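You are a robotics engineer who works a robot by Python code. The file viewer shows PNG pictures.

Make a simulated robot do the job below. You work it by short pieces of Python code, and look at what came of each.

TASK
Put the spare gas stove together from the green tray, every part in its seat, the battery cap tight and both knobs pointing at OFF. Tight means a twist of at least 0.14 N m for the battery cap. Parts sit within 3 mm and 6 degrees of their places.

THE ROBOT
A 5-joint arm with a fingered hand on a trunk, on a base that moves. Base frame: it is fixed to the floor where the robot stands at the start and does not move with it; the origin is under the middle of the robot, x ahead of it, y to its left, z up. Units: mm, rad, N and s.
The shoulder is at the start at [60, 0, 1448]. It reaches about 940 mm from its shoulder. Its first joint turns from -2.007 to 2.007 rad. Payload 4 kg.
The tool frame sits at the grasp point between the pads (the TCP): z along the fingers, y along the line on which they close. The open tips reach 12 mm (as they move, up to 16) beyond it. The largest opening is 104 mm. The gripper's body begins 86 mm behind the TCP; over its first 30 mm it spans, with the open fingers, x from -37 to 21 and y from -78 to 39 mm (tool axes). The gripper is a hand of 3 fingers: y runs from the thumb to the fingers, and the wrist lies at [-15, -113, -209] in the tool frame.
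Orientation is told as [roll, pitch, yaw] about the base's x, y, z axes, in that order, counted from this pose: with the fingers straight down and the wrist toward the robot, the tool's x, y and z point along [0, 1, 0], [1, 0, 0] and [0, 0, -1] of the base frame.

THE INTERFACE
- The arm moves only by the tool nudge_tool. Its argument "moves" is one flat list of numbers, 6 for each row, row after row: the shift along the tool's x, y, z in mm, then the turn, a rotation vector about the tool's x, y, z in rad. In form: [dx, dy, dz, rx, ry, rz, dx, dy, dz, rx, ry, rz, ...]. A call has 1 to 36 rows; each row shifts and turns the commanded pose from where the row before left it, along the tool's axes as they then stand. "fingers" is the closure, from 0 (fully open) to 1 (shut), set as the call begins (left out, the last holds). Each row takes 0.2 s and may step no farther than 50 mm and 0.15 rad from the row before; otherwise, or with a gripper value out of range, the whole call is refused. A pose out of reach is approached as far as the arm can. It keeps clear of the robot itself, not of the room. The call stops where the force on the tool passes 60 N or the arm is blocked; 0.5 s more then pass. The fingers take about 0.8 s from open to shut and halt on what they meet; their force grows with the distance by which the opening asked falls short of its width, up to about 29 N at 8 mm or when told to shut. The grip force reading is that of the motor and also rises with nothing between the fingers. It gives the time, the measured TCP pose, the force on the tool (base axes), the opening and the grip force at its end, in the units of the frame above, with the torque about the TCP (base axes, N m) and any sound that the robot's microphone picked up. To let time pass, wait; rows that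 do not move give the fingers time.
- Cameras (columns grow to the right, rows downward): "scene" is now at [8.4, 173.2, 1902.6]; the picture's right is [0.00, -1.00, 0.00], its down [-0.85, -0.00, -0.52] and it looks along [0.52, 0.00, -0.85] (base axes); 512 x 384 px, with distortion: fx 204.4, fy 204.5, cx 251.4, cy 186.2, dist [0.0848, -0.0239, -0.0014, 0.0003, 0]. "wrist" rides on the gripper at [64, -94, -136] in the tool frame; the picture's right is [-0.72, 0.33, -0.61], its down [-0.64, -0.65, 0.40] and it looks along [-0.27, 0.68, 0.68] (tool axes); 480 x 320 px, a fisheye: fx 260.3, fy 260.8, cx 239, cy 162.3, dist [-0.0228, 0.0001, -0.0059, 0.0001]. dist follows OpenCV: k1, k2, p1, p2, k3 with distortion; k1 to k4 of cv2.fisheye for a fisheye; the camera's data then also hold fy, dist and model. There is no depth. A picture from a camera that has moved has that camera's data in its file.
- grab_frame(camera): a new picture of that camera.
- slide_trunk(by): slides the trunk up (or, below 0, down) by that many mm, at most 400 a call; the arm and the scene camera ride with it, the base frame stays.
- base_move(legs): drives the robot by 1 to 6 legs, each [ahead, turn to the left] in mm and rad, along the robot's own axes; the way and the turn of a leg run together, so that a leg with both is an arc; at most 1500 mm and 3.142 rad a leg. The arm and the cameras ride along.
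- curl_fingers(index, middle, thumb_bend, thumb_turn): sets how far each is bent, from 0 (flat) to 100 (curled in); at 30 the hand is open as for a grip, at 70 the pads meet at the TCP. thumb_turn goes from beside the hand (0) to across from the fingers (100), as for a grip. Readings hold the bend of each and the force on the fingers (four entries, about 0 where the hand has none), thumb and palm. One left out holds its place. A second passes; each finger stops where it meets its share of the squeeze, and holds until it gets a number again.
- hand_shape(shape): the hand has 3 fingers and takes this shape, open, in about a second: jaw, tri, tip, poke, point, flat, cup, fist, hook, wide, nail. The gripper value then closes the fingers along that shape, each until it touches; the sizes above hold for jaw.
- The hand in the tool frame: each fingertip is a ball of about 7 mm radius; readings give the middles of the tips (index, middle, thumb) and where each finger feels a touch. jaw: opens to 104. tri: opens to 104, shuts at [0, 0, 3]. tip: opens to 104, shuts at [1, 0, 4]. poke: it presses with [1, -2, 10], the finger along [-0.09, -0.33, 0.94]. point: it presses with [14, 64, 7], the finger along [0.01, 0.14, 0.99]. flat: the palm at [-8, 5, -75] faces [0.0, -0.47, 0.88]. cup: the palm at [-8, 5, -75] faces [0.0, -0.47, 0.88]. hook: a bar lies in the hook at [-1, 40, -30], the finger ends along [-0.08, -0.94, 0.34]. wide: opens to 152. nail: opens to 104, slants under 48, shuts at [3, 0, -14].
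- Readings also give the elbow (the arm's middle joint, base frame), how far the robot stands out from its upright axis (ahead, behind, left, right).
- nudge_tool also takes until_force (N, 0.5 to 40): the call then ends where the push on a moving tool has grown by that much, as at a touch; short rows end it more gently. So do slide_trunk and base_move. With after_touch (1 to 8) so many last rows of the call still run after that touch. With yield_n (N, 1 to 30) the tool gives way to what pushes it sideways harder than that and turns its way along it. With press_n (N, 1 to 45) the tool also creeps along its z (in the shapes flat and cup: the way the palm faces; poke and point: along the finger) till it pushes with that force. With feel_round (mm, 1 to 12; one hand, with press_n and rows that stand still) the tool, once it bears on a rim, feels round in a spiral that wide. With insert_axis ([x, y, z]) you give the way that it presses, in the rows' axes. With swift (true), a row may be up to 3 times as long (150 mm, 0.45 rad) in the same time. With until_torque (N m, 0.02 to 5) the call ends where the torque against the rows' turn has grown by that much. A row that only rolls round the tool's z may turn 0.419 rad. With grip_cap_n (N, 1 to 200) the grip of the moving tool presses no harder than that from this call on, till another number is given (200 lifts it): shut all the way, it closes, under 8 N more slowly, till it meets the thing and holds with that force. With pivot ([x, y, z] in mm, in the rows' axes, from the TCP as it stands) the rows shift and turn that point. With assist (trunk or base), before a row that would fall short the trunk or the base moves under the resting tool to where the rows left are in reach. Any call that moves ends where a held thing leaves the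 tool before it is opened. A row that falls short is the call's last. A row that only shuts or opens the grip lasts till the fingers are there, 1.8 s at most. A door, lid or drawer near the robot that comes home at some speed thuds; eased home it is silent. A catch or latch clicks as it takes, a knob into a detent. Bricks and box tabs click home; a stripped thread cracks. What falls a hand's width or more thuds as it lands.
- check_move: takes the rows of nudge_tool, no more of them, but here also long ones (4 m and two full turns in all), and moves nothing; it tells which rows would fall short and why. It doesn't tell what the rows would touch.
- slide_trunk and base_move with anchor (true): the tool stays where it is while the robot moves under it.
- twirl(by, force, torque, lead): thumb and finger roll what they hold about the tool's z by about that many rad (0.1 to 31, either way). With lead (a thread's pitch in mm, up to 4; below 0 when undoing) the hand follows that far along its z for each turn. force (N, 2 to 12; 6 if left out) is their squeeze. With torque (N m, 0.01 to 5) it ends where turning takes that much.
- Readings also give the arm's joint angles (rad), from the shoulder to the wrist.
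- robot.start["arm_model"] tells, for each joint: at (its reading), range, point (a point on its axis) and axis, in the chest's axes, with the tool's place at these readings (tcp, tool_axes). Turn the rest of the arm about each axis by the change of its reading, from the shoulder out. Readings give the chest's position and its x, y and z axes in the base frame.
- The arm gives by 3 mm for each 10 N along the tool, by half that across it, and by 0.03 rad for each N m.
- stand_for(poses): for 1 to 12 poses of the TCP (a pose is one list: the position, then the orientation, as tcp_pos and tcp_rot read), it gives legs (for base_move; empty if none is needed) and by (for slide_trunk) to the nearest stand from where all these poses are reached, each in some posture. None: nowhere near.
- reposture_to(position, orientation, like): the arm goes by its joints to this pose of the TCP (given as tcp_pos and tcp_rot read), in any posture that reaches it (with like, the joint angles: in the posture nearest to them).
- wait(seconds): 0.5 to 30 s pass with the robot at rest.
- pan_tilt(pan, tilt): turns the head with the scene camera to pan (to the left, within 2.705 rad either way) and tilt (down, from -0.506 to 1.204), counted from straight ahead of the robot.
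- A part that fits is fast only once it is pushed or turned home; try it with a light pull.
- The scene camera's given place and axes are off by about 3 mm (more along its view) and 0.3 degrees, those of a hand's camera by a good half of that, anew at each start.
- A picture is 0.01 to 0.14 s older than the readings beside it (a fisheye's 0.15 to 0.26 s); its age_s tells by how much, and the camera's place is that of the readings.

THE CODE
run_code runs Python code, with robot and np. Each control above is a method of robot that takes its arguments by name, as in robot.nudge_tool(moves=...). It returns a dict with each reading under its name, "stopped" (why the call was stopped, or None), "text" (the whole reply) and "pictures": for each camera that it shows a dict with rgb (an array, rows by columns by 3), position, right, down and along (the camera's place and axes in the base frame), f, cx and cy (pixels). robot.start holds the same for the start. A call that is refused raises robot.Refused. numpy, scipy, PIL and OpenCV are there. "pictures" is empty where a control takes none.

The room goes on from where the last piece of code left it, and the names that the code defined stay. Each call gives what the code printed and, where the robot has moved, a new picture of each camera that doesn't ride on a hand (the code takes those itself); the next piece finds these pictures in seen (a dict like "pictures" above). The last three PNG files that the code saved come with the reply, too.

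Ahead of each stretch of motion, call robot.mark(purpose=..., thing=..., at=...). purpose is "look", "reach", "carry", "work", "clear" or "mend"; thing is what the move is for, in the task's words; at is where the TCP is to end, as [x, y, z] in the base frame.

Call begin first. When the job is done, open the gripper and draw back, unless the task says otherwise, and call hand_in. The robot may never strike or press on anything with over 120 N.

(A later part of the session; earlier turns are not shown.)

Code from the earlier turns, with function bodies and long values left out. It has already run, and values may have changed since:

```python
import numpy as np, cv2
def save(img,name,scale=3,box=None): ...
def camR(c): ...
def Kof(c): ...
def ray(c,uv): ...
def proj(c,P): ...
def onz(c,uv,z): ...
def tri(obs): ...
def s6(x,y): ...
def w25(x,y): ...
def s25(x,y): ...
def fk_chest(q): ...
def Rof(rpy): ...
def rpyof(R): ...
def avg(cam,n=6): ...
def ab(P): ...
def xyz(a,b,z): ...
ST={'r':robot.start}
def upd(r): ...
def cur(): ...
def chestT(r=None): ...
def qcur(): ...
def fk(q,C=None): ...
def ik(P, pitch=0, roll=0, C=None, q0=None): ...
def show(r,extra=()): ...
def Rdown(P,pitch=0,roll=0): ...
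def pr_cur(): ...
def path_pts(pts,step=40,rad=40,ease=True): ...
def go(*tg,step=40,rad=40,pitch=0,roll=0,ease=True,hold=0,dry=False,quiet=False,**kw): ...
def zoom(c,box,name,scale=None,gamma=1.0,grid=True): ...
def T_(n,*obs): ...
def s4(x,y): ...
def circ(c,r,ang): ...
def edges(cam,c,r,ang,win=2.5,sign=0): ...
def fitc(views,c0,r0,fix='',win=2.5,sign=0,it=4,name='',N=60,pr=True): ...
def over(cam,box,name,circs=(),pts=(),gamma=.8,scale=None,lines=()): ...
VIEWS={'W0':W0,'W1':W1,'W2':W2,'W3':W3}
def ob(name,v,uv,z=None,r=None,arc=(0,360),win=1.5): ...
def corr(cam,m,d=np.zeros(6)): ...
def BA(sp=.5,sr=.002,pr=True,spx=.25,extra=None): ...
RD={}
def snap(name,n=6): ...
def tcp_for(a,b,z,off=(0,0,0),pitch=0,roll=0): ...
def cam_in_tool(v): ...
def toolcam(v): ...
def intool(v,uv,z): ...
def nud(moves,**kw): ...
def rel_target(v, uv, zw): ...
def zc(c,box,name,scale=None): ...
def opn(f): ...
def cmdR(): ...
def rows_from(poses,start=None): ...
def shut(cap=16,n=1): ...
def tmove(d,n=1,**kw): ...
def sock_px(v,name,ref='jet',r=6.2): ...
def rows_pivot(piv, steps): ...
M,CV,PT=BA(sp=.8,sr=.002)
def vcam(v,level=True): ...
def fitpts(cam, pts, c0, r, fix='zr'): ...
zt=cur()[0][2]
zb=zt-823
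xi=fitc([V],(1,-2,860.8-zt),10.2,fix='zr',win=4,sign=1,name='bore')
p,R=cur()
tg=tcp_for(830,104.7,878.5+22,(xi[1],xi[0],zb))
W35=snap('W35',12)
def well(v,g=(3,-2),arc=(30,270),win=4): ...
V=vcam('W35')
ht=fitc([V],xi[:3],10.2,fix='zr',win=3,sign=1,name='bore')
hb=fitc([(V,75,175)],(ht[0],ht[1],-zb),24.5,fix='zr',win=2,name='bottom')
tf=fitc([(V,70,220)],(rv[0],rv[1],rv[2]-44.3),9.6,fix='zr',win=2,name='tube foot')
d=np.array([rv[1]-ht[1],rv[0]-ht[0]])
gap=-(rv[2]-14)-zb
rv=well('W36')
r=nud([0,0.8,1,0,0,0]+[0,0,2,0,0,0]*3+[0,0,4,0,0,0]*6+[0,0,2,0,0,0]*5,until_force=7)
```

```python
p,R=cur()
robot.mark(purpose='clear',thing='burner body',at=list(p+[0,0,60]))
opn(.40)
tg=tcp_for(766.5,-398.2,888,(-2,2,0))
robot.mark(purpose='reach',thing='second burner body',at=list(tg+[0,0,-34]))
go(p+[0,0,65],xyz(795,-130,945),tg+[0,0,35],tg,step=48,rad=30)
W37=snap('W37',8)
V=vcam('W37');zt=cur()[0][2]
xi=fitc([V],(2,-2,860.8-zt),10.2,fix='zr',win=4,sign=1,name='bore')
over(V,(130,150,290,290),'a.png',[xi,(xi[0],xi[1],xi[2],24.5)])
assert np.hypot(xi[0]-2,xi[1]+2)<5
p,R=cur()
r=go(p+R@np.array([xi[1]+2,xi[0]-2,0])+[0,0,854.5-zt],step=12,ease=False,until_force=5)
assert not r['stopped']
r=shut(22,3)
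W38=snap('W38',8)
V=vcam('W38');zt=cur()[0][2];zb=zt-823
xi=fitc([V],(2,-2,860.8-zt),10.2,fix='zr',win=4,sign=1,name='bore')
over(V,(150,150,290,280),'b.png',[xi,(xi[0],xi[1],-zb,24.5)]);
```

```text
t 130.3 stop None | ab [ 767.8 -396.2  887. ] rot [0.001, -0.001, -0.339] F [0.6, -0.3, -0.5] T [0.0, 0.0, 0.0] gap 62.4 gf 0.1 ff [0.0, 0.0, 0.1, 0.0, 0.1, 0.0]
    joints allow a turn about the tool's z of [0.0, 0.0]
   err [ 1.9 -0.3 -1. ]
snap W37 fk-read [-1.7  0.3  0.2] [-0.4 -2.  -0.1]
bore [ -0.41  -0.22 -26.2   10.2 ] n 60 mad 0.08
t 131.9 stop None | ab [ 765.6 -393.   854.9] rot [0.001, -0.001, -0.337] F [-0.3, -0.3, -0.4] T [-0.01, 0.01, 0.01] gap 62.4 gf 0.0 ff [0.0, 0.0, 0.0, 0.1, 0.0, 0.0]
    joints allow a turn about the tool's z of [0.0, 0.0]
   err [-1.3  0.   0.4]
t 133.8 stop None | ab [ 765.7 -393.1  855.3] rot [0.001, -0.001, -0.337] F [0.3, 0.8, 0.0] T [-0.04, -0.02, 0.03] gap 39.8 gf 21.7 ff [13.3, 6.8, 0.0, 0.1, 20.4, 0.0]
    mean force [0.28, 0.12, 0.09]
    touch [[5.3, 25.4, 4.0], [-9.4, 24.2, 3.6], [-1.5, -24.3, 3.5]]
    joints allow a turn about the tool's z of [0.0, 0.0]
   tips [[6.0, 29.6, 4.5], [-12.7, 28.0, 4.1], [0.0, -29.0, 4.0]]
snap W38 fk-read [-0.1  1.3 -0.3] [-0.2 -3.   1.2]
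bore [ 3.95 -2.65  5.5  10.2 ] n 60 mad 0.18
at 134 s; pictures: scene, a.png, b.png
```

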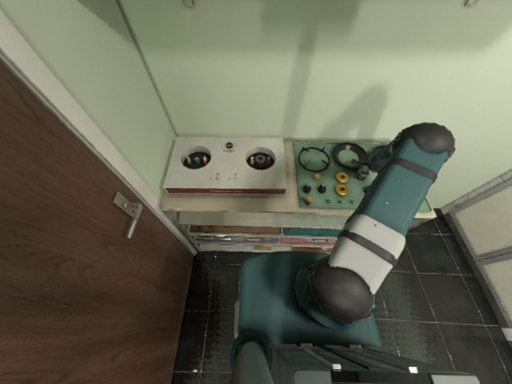

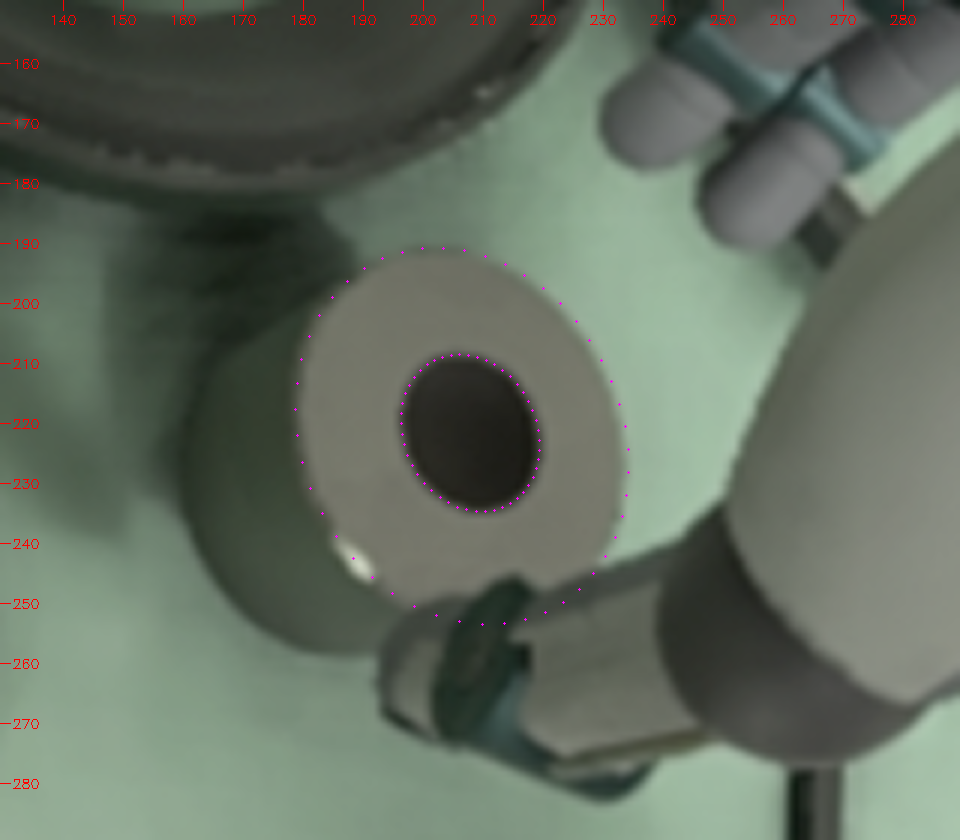

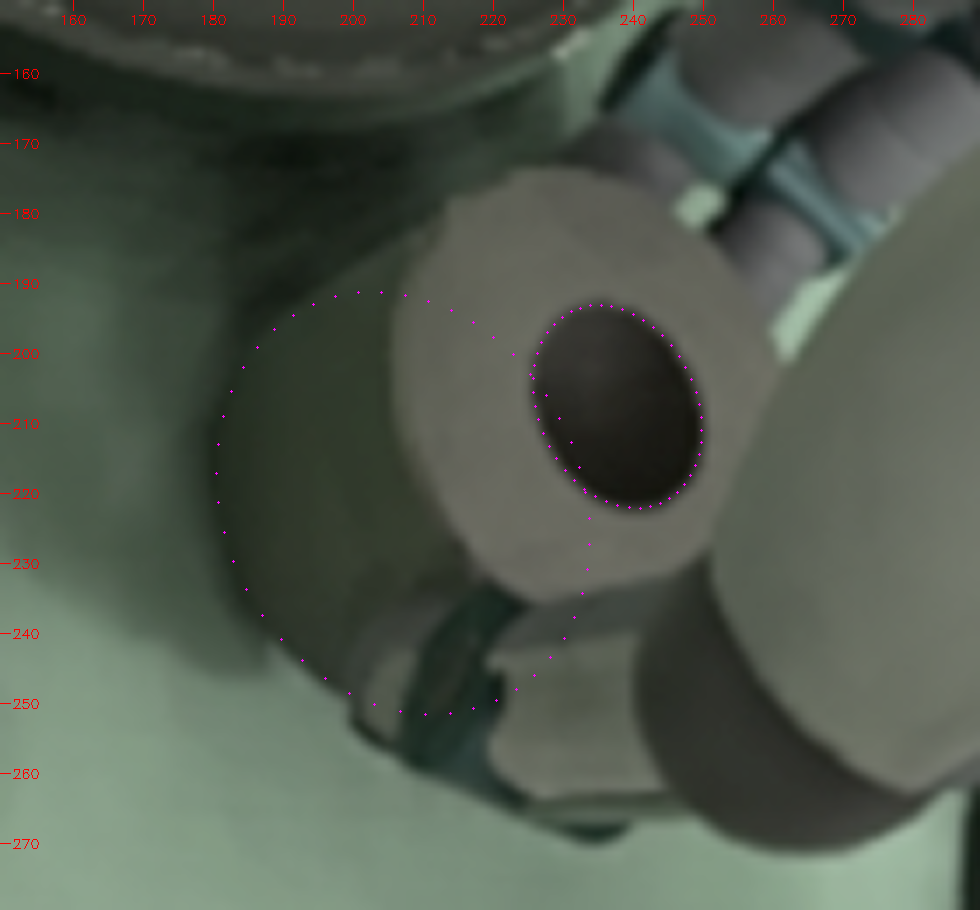

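```python
p,R=cur()
tg=tcp_for(832.3,426.5,878.5+9,(xi[1],xi[0]-.5,zb))
robot.mark(purpose='carry',thing='second burner body',at=list(tg+[0,0,-39]))
go(p+[0,0,110],xyz(775,0,968),tg+[0,0,50],tg,step=46,rad=30)
W39=snap('W39',12)
V=vcam('W39');rv=well('W39')
ht=fitc([V],xi[:3],10.2,fix='zr',win=3,sign=1,name='bore')
hb=fitc([(V,75,175)],(ht[0],ht[1],-zb),24.5,fix='zr',win=2,name='bottom')
tf=fitc([(V,90,190)],(rv[0],rv[1],rv[2]-44.3),9.6,fix='zr',win=2,name='tube foot')
over(V,(150,160,280,270),'a.png',[ht,hb,tf],gamma=.6)
d=np.array([rv[1]-ht[1],rv[0]-ht[0]]);gap=-(rv[2]-14)-zb;print(d,gap)
```

```text
t 138.8 stop None | ab [825.8 426.9 920.1] rot [0.0, -0.001, 0.905] F [-0.2, 0.3, -2.7] T [0.01, 0.02, 0.01] gap 38.7 gf 22.2 ff [13.4, 8.5, 0.0, 0.1, 19.9, 0.0]
    touch [[5.8, 24.2, 3.9], [-8.9, 23.8, 5.1], [-1.3, -23.8, 2.7]]
    joints allow a turn about the tool's z of [0.0, 0.0]
   err [-2.2 -0.4  0.3]
snap W39 fk-read [ 0.8  2.4 -0.3] [ 0.5  1.  -1.1]
rim [  4.03  -2.74 -27.56  75.07] n 114 mad 0.13
bore [ 3.52 -2.6   5.5  10.2 ] n 60 mad 0.11
bottom [  2.9  -1.5 -32.3  24.5] n 55 mad 0.13
tube foot [  2.97  -2.9  -71.86   9.6 ] n 58 mad 0.12
[-0.137  0.506] 9.25530781845817
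at 139 s; pictures: scene, a.png
```

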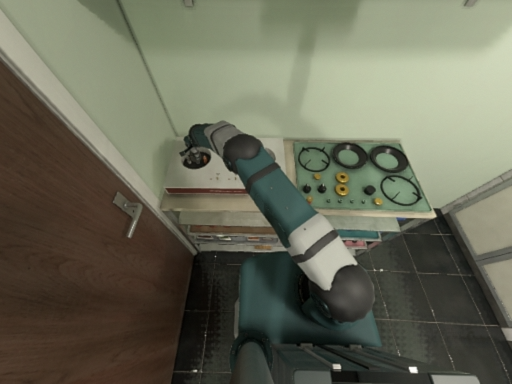

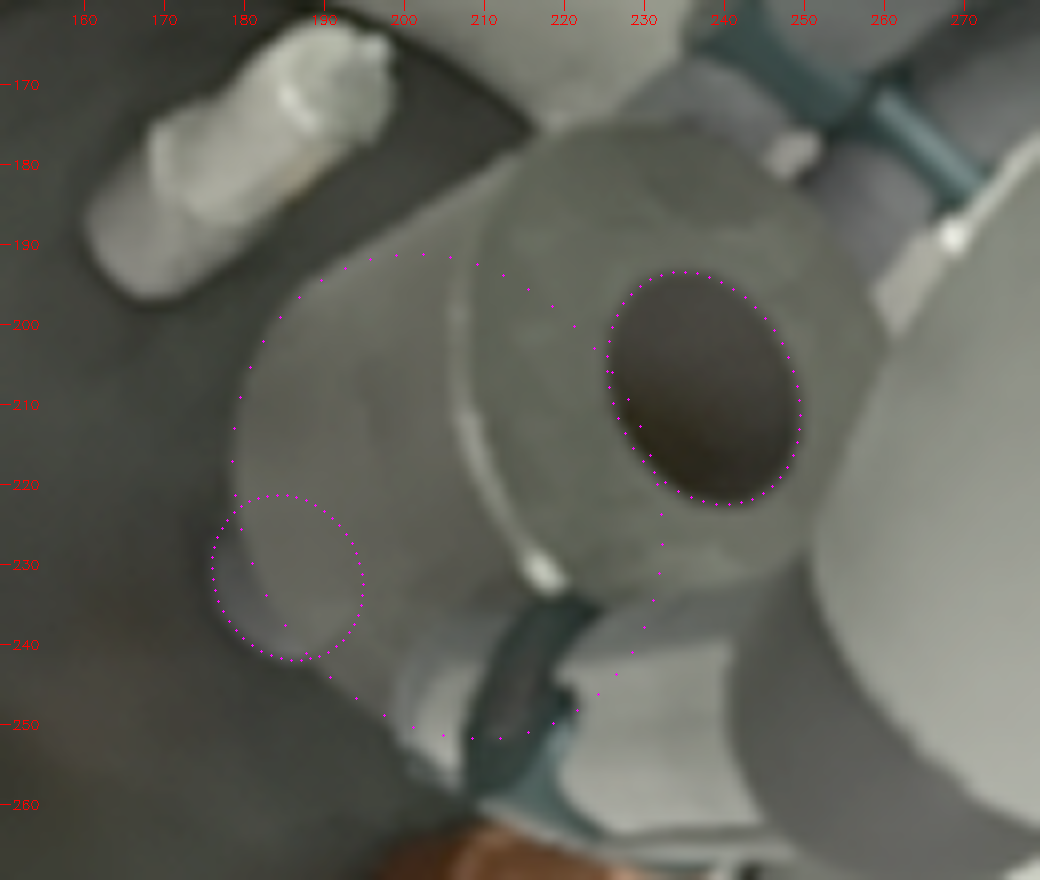

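```python
r=nud([-0.7,0.4,3,0,0,0]+[0,0,3,0,0,0]+[0,0,2,0,0,0]*4+[0,0,4,0,0,0]*6+[0,0,2,0,0,0]*5,until_force=7)
```

```text
t 142.5 stop stopped in row 16: the force on the tool changed by as much as was asked; the commanded pose now lies on the row's line, as far along as the tool got | ab [829.8 427.  879.8] rot [0.0, -0.001, 0.905] F [-0.4, -0.5, -0.1] T [0.02, 0.0, 0.04] gap 39.2 gf 22.0 ff [14.7, 9.2, 0.0, 0.1, 22.0, 0.0]
    touch [[4.9, 24.4, 3.6], [-8.9, 23.8, 4.1], [0.3, -24.1, 3.3]]
    joints allow a turn about the tool's z of [0.0, 0.0]
    stopped in row 16 the force on the tool changed by as much as was asked; the commanded pose now lies on the row's line, as far along as the tool got
at 143 s; pictures: scene
```

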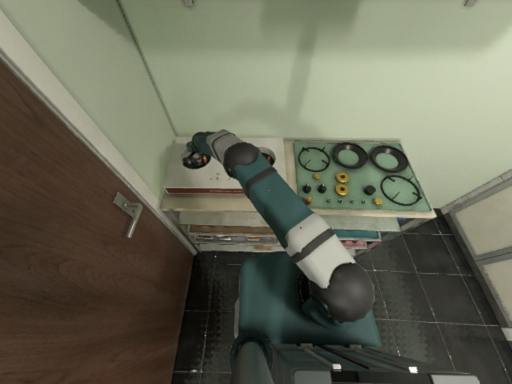

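```python
c=CV['W18'];r1=PT['ring1'];r2=PT['ring2']
o=fitc([(c,-70,100)],(r1[0],r1[1],837),29,fix='ab',win=3,name='outer upper')
b=fitc([(CV['W14'],100,220),(CV['W10'],130,220)],(r1[0],r1[1],823),29,fix='abz',win=3,name='outer foot')
over(CV['W14'],(165,85,250,210),'a.png',[(r1[0],r1[1],839.7,11),(r1[0],r1[1],839.7,25),(r1[0],r1[1],836,29),b,(r1[0],r1[1],831,11)],gamma=.7)
y=PT['ycap1'];print(y)
over(CV['W4'],(160,50,215,105),'b.png',[(y[0],y[1],843.7,13),(y[0],y[1],841,15.5),(y[0],y[1],833,15.5),(y[0],y[1],823,10.5)],gamma=.7)
zoom(VIEWS['W30'],(0,180,70,290),'c.png',gamma=.6);
```

```text
outer upper [ 680.3  -284.96  837.11   30.45] n 60 mad 0.1
outer foot [ 680.3  -284.96  823.     30.49] n 110 mad 0.25
[ 754.069 -179.553  843.677]
at 143 s; pictures: a.png, b.png, c.png
```

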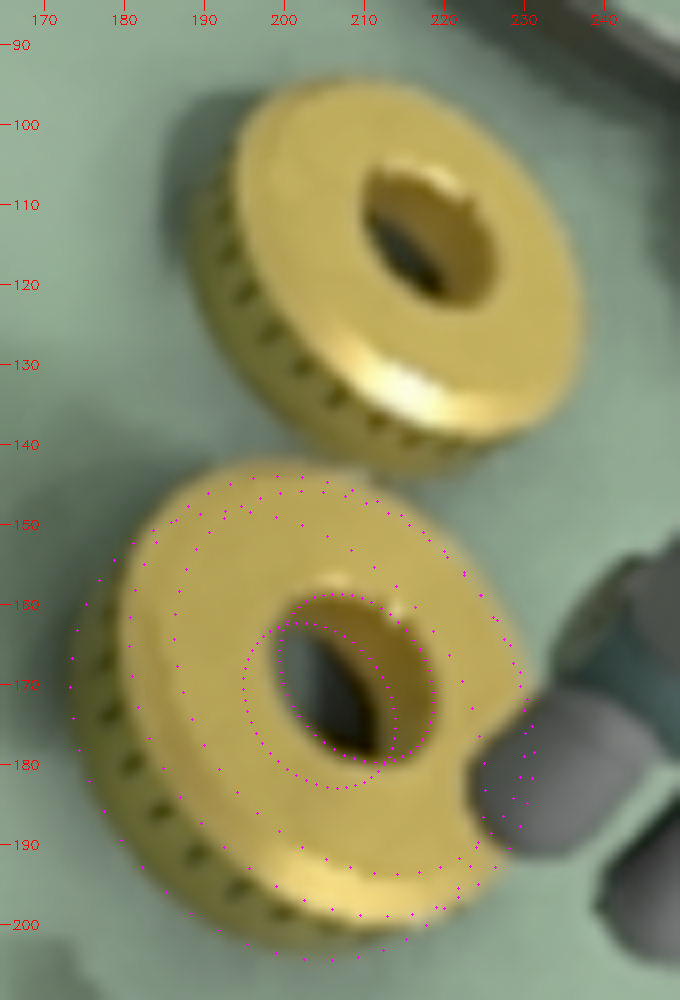

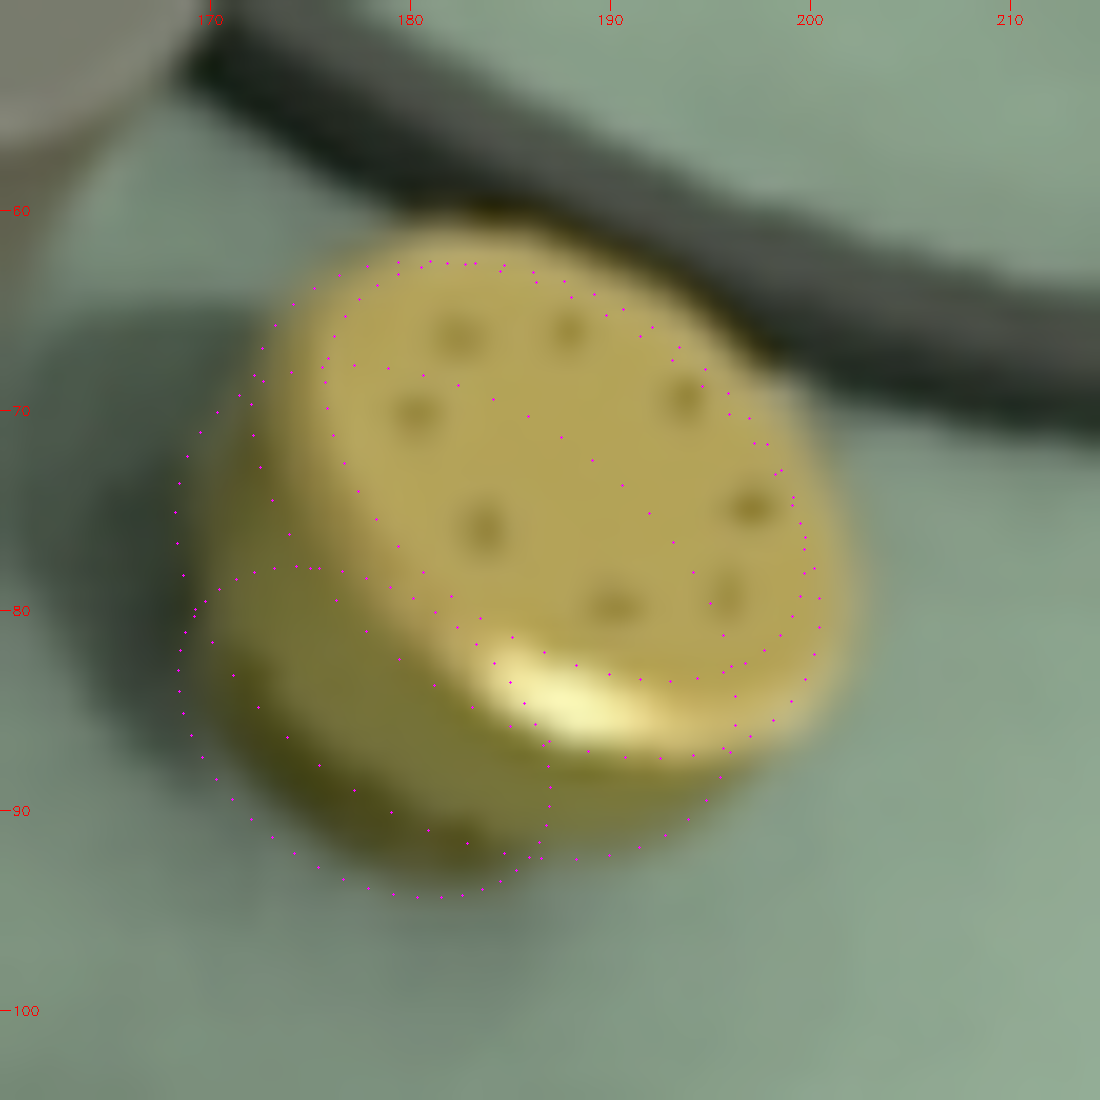

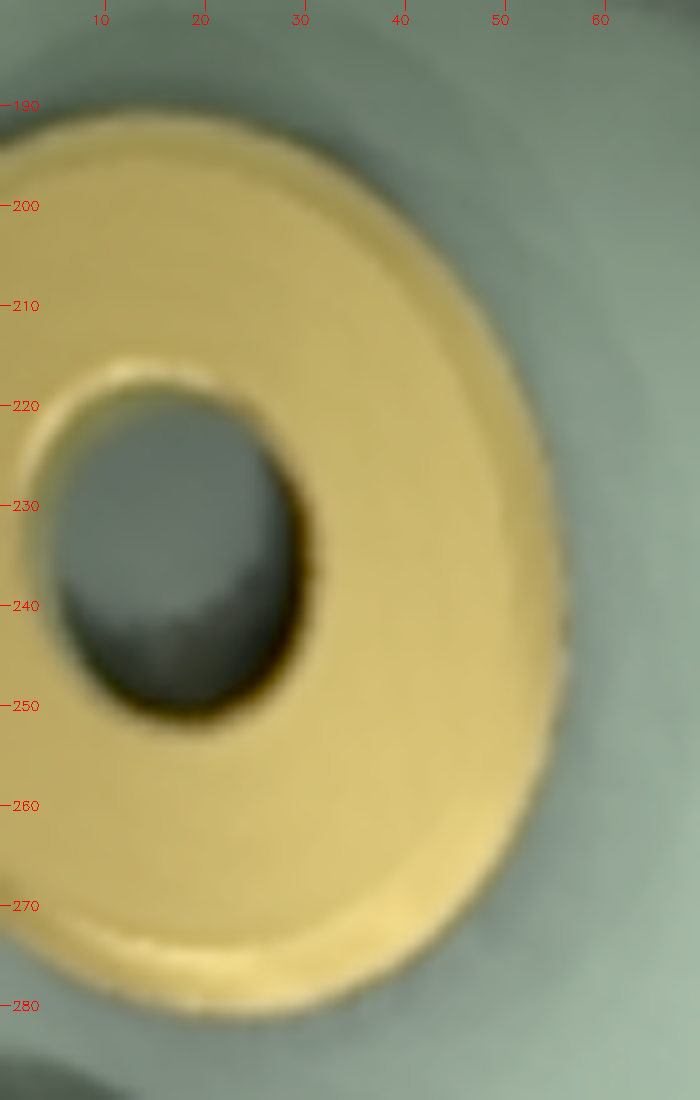

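```python
p,R=cur()
robot.mark(purpose='clear',thing='second burner body',at=list(p+[0,0,60]))
opn(.36)
r2=PT['ring2']
tg=tcp_for(r2[0],r2[1],865,(-5.5,2.5,0))
robot.mark(purpose='reach',thing='brass burner crown',at=list(tg+[0,0,-28]))
go(p+[0,0,65],xyz(780,0,945),tg+[0,0,45],tg,step=48,rad=30)
W40=snap('W40',8)
V=vcam('W40');zt=cur()[0][2]
xi=fitc([V],(2.5,-5.5,839.7-zt),11.1,fix='zr',win=4,sign=1,name='hole')
over(V,(130,150,290,320),'a.png',[xi,(xi[0],xi[1],836.5-zt,30.2)]);print(ST['r']['fingertips'])
```

```text
t 148.2 stop None | ab [ 749.9 -296.1  866.7] rot [0.0, 0.0, -0.214] F [-0.4, -0.4, 0.7] T [0.0, 0.02, 0.03] gap 67.1 gf 0.1 ff [0.0, 0.1, 0.0, 0.0, 0.0, 0.0]
    joints allow a turn about the tool's z of [0.0, 0.0]
   err [-2.7 -0.1  1.7]
snap W40 fk-read [-0.1  1.2 -0.4] [-1.6 -1.7  0.1]
hole [  2.93  -2.51 -27.    11.1 ] n 58 mad 0.23
[[6.2, 39.7, 3.3], [-10.6, 41.2, 4.9], [0.5, -40.6, 3.2]]
at 148 s; pictures: scene, a.png
```

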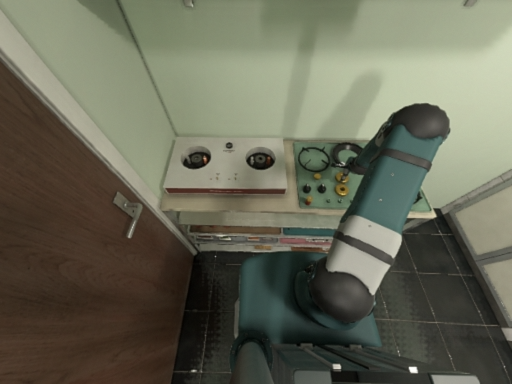

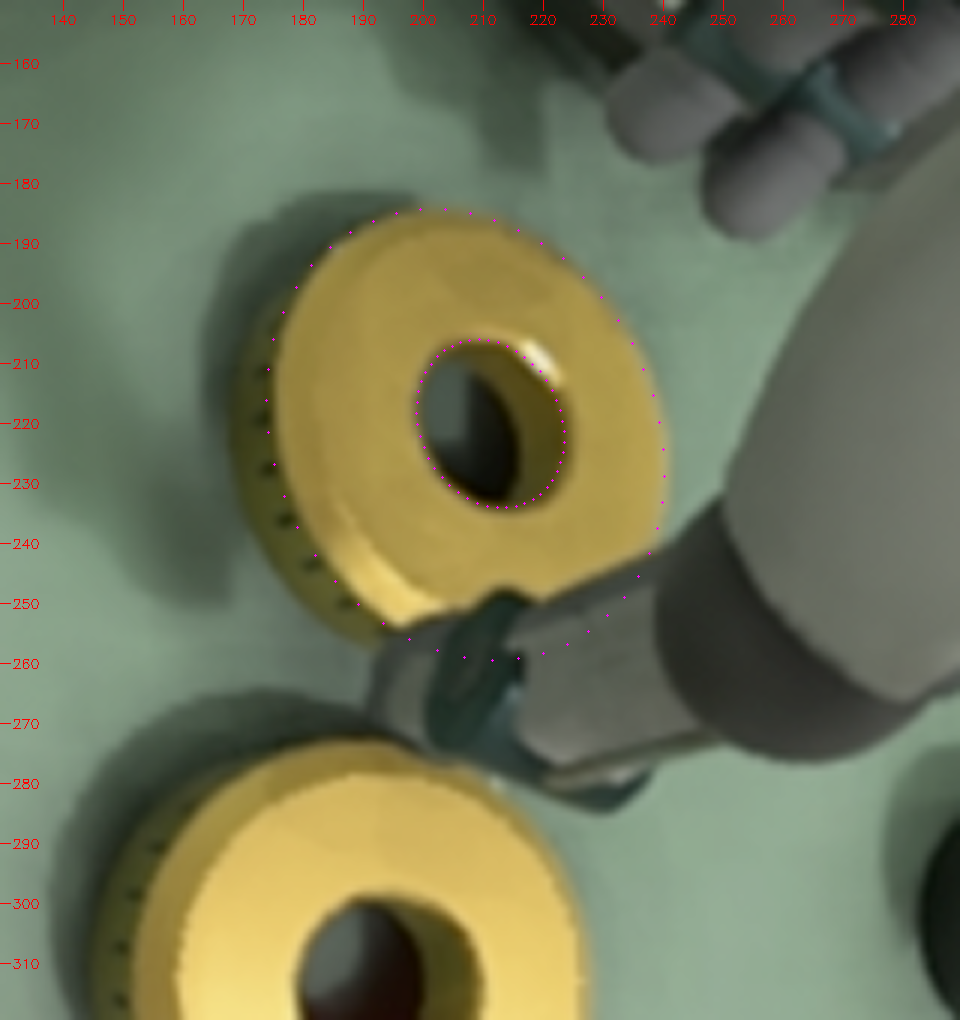

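```python
for n,u in [('thumb',(202.5,264)),('index',(239.6,167.6)),('middle',(255.8,180))]: print(n,intool('W40',u,3.5))
x1=fitc([(V,-60,110)],(-69,-22,836.5-zt),30.2,fix='zr',win=5,name='twin')
p,R=cur()
d=R@np.array([xi[1]+5.3,xi[0]-2.5,0])
mv=rows_pivot((0,0,0),[(d+[0,0,-7],0,0),([0,0,-8],0,0)]+[([0,0,-4],0,0)]*3+[([0,0,-2],0,0)]*4+[([0,0,1.5],0,0)])
r=nud(mv,until_force=2.5,after_touch=1)
W41=snap('W41',8)
V=vcam('W41');zt=cur()[0][2]
xi=fitc([V],(2.5,-5.5,839.7-zt),11.1,fix='zr',win=4,sign=1,name='hole')
over(V,(150,140,300,320),'a.png',[xi,(xi[0],xi[1],836.5-zt,30.2)]);
```

```text
thumb [ -0.295 -40.504   3.5  ]
index [ 5.172 41.724  3.5  ]
middle [-12.207  43.23    3.5  ]
twin [-67.54 -21.92 -30.2   30.2 ] n 45 mad 0.16
t 151.1 stop None | ab [ 753.1 -294.7  836.1] rot [0.001, -0.003, -0.212] F [0.8, 1.2, 0.5] T [-0.02, -0.05, -0.01] gap 66.9 gf 0.1 ff [0.0, 0.7, 0.0, 0.1, 0.3, 0.0]
    touch [None, [-7.2, 41.2, 13.0], None]
    joints allow a turn about the tool's z of [0.0, 0.0]
    a touch in row 9; it went on from row 10 
snap W41 fk-read [-1.1  1.2  0.1] [ 0.5  1.  -1. ]
hole [ 3.05 -5.63  3.6  11.1 ] n 51 mad 0.2
at 151 s; pictures: scene, a.png
```

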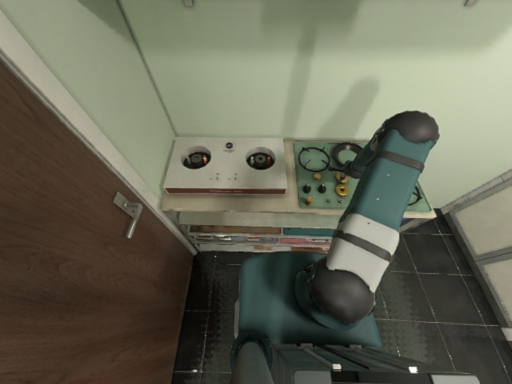

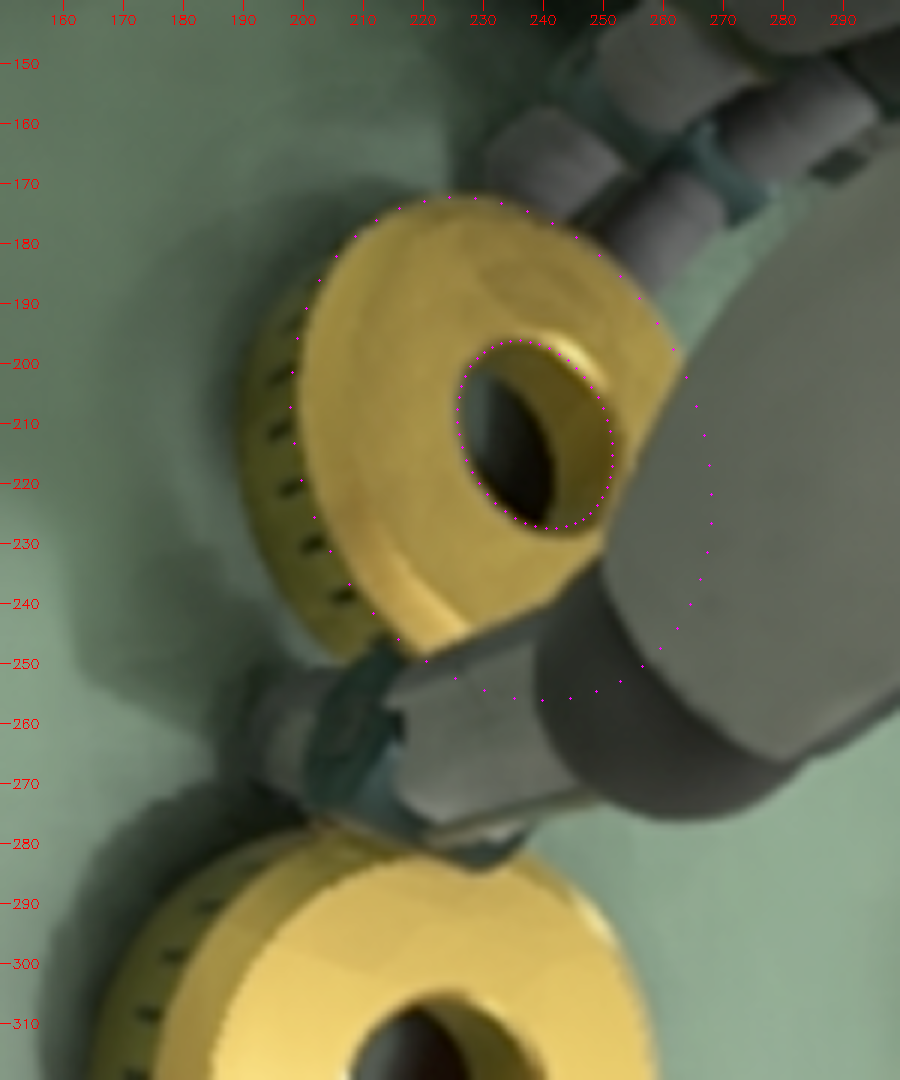

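```python
r=nud([0,0,-1,0,0,0],fingers=.38)
r=shut(18,3)
W42=snap('W42',8)
V=vcam('W42');zt=cur()[0][2];zb=zt-823
xi=fitc([V],(2.5,-5.5,839.7-zt),11.1,fix='zr',win=4,sign=1,name='hole')
over(V,(150,140,300,320),'a.png',[xi,(xi[0],xi[1],-zb,30.2)]);
```

```text
t 151.8 stop None | ab [ 752.2 -294.   839. ] rot [0.001, -0.001, -0.212] F [-0.1, 0.2, -0.9] T [0.0, -0.08, -0.01] gap 60.2 gf 0.0 ff [0.1, 0.0, 0.0, 0.0, 0.0, 0.1]
    joints allow a turn about the tool's z of [0.0, 0.0]
t 153.0 stop None | ab [ 752.3 -294.   839.2] rot [0.001, -0.003, -0.212] F [-0.6, -0.1, 0.3] T [-0.01, -0.02, 0.0] gap 51.7 gf 18.1 ff [9.7, 5.9, 0.0, 0.1, 15.8, 0.0]
    mean force [0.05, 0.19, 0.01]
    touch [[5.0, 27.7, 4.3], [-10.6, 28.5, 4.0], [0.5, -29.4, 3.2]]
    joints allow a turn about the tool's z of [0.0, 0.0]
   tips [[6.1, 33.1, 2.9], [-10.9, 34.0, 4.6], [-0.5, -33.6, 2.8]]
snap W42 fk-read [ 0.3  0.6 -1.1] [ 0.1 -1.  -1. ]
hole [ 4.11 -6.4   0.5  11.1 ] n 47 mad 0.16
at 153 s; pictures: scene, a.png
```

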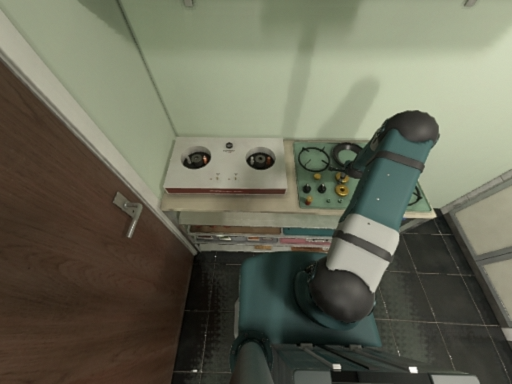

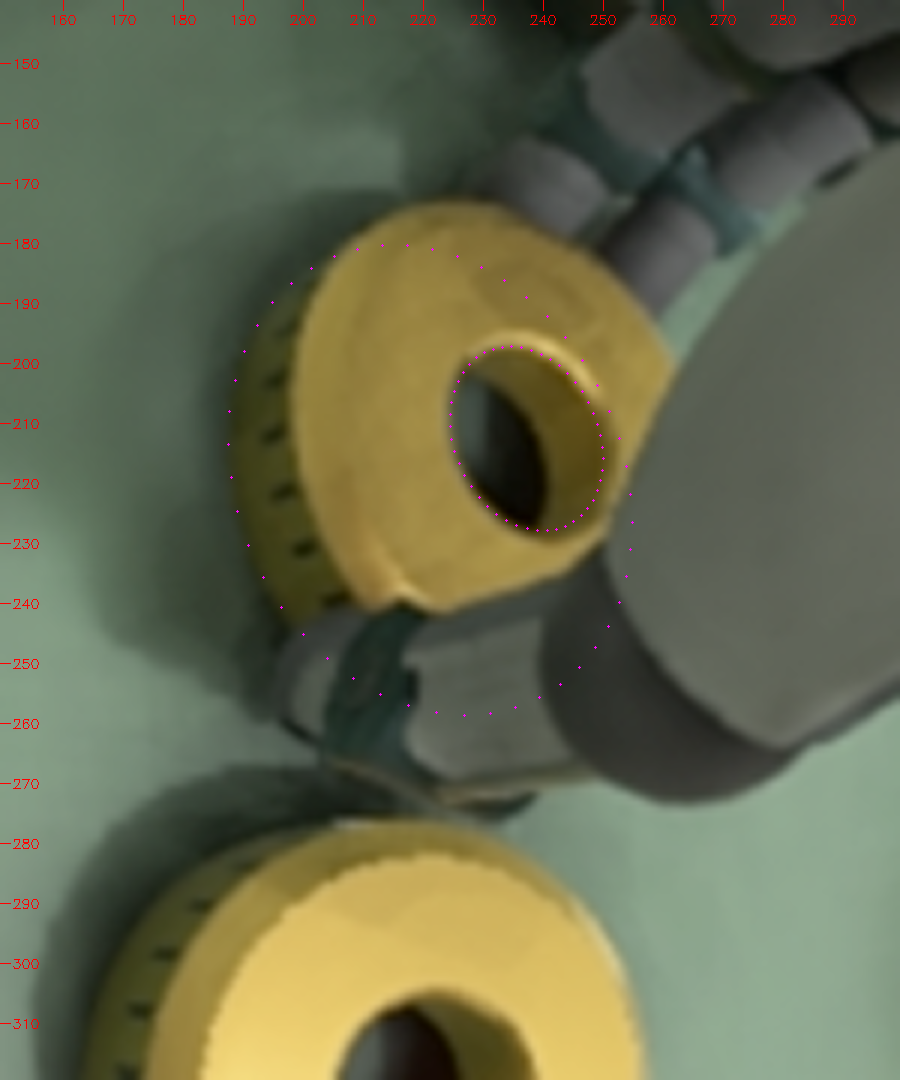

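```python
p,R=cur();zb=15.6
tg=tcp_for(830,104.7,886+22,(-6,3.7,zb))
robot.mark(purpose='carry',thing='brass burner crown',at=list(tg+[0,0,-27]))
r=go(p+[0,0,14],step=7,ease=False)
assert r['grasp_force']>8 and r['finger_gap']>45
p,R=cur()
go(p+[0,0,85],xyz(795,-20,945),tg+[0,0,20],tg,step=42,rad=30)
W43=snap('W43',12)
save(W43['rgb'],'b.png',3)
V=vcam('W43');rv=well('W43')
ht=fitc([V],(3.7,-6,16.7-zb),11.1,fix='zr',win=3,sign=1,name='hole')
hb=fitc([(V,60,170)],(ht[0],ht[1],-zb),30.2,fix='zr',win=2,name='bottom')
hf=fitc([(V,70,200)],(rv[0],rv[1],rv[2]-44.6),24.5,fix='zr',win=2,name='body foot')
over(V,(140,150,280,280),'a.png',[ht,hb,hf],gamma=.6);
```

```text
t 153.9 stop None | ab [ 751.9 -294.   853.7] rot [0.001, -0.001, -0.212] F [0.1, -0.6, -1.3] T [0.0, 0.08, 0.0] gap 49.8 gf 18.2 ff [11.0, 6.7, 0.0, 0.0, 17.7, 0.1]
    touch [[5.2, 28.4, 3.3], [-11.2, 29.3, 3.8], [0.1, -29.4, 3.4]]
    joints allow a turn about the tool's z of [0.0, 0.0]
   err [-0.4 -0.1  0.5]
t 157.1 stop None | ab [825.2 109.9 921.3] rot [0.002, 0.003, 0.475] F [-0.4, 0.7, -1.1] T [0.05, 0.0, -0.01] gap 49.3 gf 17.9 ff [10.7, 6.6, 0.1, 0.0, 17.5, 0.1]
    touch [[4.5, 28.7, 3.8], [-11.3, 28.6, 4.7], [-0.1, -30.0, 3.0]]
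    joints allow a turn about the tool's z of [0.0, 0.0]
   err [-0.  -0.  -2.3]
snap W43 fk-read [-0.6  0.7 -0.3] [ 0.3  1.4 -1.5]
rim [  4.18  -4.22 -30.43  75.07] n 111 mad 0.13
hole [ 3.28 -6.75  1.1  11.1 ] n 56 mad 0.27
bottom [  3.49  -6.24 -15.6   30.2 ] n 57 mad 0.12
body foot [  3.41  -3.64 -75.03  24.5 ] n 50 mad 0.13
at 157 s; pictures: scene, b.png, a.png
```

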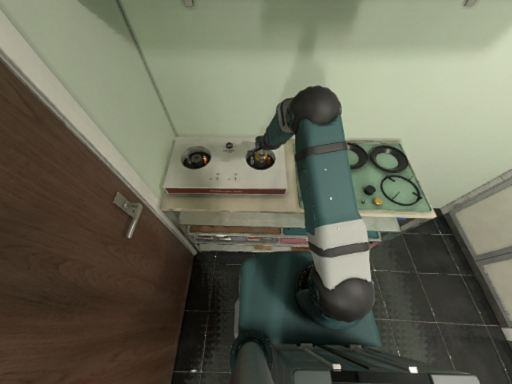

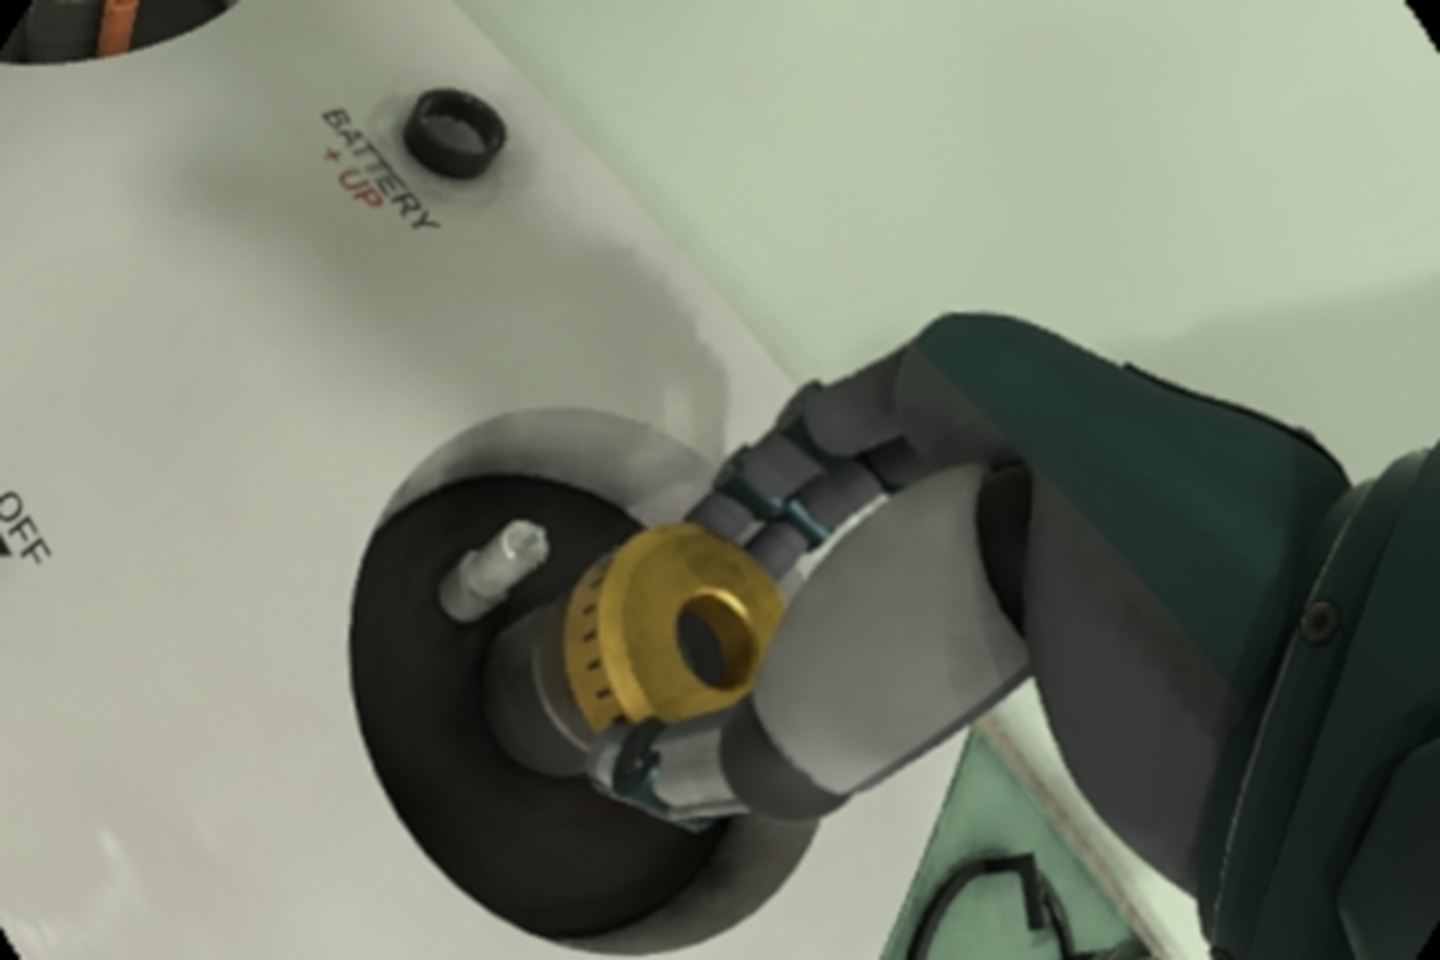

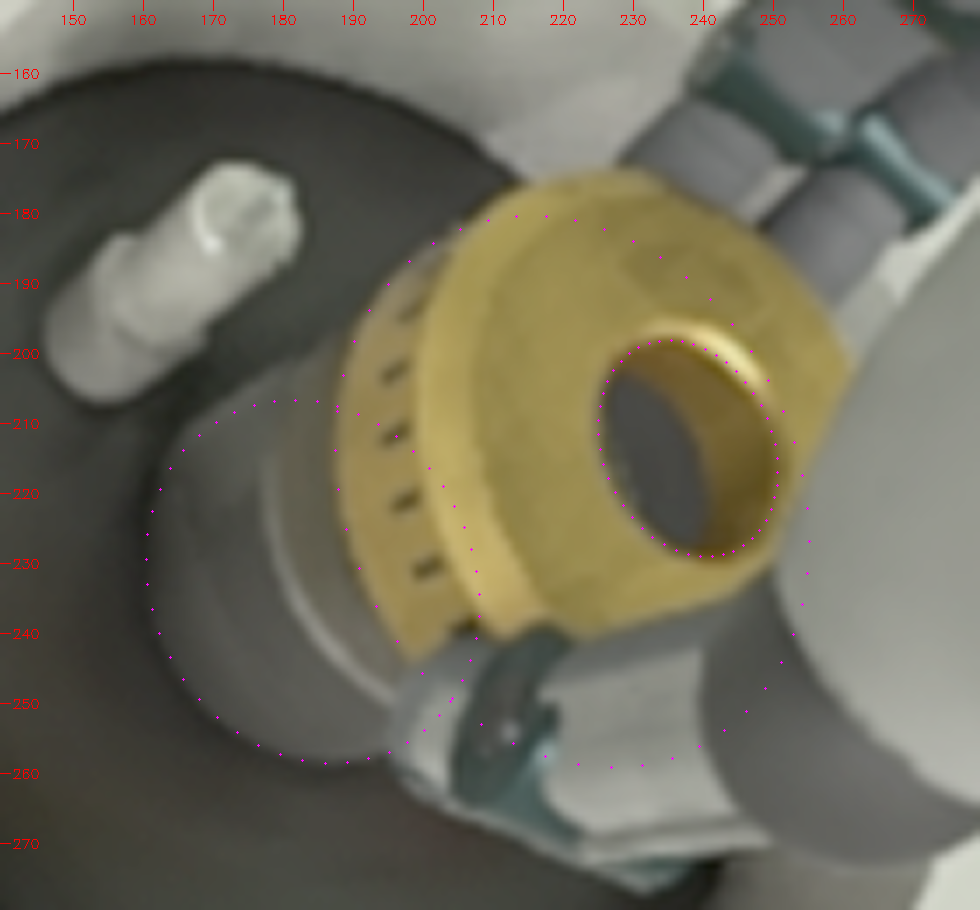

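```python
tmove([2.4,0.3,18.5],2)
W44=snap('W44',10);V=vcam('W44');rv=well('W44',(3.5,-6))
hf=fitc([(V,80,200)],(rv[0],rv[1],rv[2]-44.6),24.5,fix='zr',win=2,name='body foot')
d=np.array([(rv[1]+hf[1])/2+6.5,(rv[0]+hf[0])/2-3.4]);print(d,'gap',-(rv[2]-7)-zb)
assert np.abs(d).max()<3
r=nud([d[0]*.8,d[1]*.8,0.5,0,0,0]+[0,0,1.5,0,0,0]*10,until_force=5)
W45=snap('W45',10);rv=well('W45',(3.5,-6));print('crown bottom z',892.6-rv[2]-zb)
zoom(W45,(140,150,280,280),'a.png',gamma=.6);
```

```text
t 157.8 stop None | ab [826.4 112.7 905.2] rot [0.006, 0.004, 0.476] F [-0.2, 0.2, -1.6] T [0.01, -0.03, -0.03] gap 49.9 gf 17.8 ff [10.0, 7.6, 0.1, 0.0, 17.4, 0.0]
    touch [[4.2, 28.0, 3.9], [-10.6, 29.4, 3.4], [-0.9, -28.7, 3.0]]
    joints allow a turn about the tool's z of [0.0, 0.0]
snap W44 fk-read [-1.5  0.2 -2.2] [-1.2  0.9 -1.6]
rim [  3.93  -6.7  -13.29  75.07] n 104 mad 0.15
body foot [  3.01  -5.77 -57.89  24.5 ] n 56 mad 0.13
[0.26  0.073] gap 4.685586909056164
t 160.4 stop stopped in row 10: the force on the tool changed by as much as was asked; the commanded pose now lies on the row's line, as far along as the tool got | ab [824.5 112.1 895.9] rot [0.006, 0.002, 0.476] F [0.7, -0.9, 1.5] T [0.06, -0.06, 0.02] gap 49.9 gf 18.0 ff [10.9, 7.0, 0.1, 0.1, 17.8, 0.1]
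    touch [[6.0, 28.3, 3.9], [-10.4, 29.5, 2.6], [0.0, -29.2, 3.4]]
    joints allow a turn about the tool's z of [0.0, 0.0]
    stopped in row 10 the force on the tool changed by as much as was asked; the commanded pose now lies on the row's line, as far along as the tool got
snap W45 fk-read [ 1.1  2.5 -1.1] [-0.1 -1.2 -0.7]
rim [ 3.22 -7.84 -2.53 75.07] n 101 mad 0.14
crown bottom z 879.5333057403086
at 160 s; pictures: scene, a.png
```

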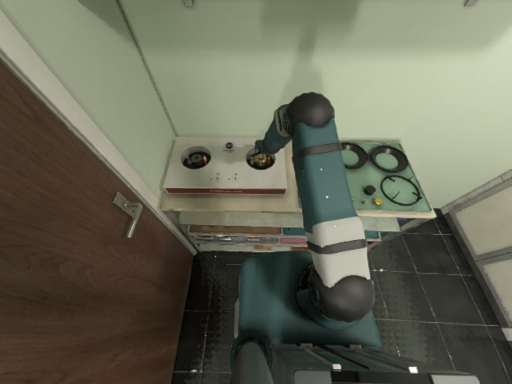

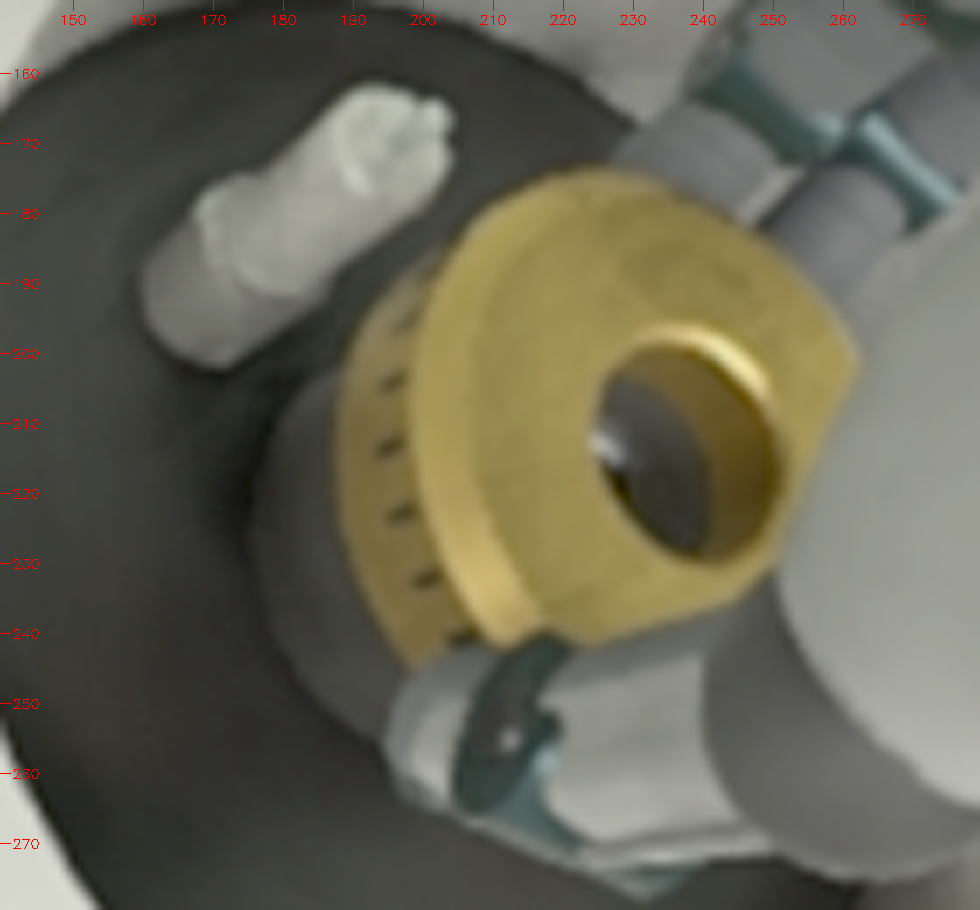

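```python
p,R=cur()
robot.mark(purpose='clear',thing='brass burner crown',at=list(p+[0,0,50]))
opn(.34)
r1=PT['ring1']
tg=tcp_for(r1[0],r1[1],865,(-3.8,1.8,0))
robot.mark(purpose='reach',thing='second brass burner crown',at=list(tg+[0,0,-28]))
go(p+[0,0,50],xyz(745,-80,940),tg+[0,0,40],tg,step=48,rad=30)
W46=snap('W46',8)
V=vcam('W46');zt=cur()[0][2]
xi=fitc([V],(2,-4,839.7-zt),11.1,fix='zr',win=5,sign=1,name='hole')
over(V,(130,150,290,320),'a.png',[xi,(xi[0],xi[1],836.5-zt,30.2)])
assert np.hypot(xi[0]-2,xi[1]+4)<5
p,R=cur()
r=go(p+R@np.array([xi[1]+3.8,xi[0]-1.8,0])+[0,0,837-zt],step=8,ease=False,until_force=2.5)
W47=snap('W47',8)
V=vcam('W47');zt=cur()[0][2]
xi=fitc([V],(2,-4,839.7-zt),11.1,fix='zr',win=4,sign=1,name='hole')
over(V,(150,140,300,320),'b.png',[xi,(xi[0],xi[1],836.5-zt,30.2)]);
```

```text
t 164.5 stop None | ab [ 682.6 -281.   865.7] rot [0.001, 0.002, -0.255] F [1.1, 0.6, 0.5] T [0.01, 0.01, 0.03] gap 70.1 gf 0.0 ff [0.0, 0.0, 0.0, 0.0, 0.0, 0.1]
    joints allow a turn about the tool's z of [0.0, 0.0]
   err [1.8 0.3 0.7]
snap W46 fk-read [-0.4  1.4 -2.3] [1.1 0.9 1.1]
hole [ -3.11  -3.32 -26.    11.1 ] n 60 mad 0.26
Traceback (most recent call last):
  File "code74", line 13, in <module>
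    assert np.hypot(xi[0]-2,xi[1]+4)<5
           ^^^^^^^^^^^^^^^^^^^^^^^^^^^
AssertionError
at 165 s; pictures: scene, a.png
```

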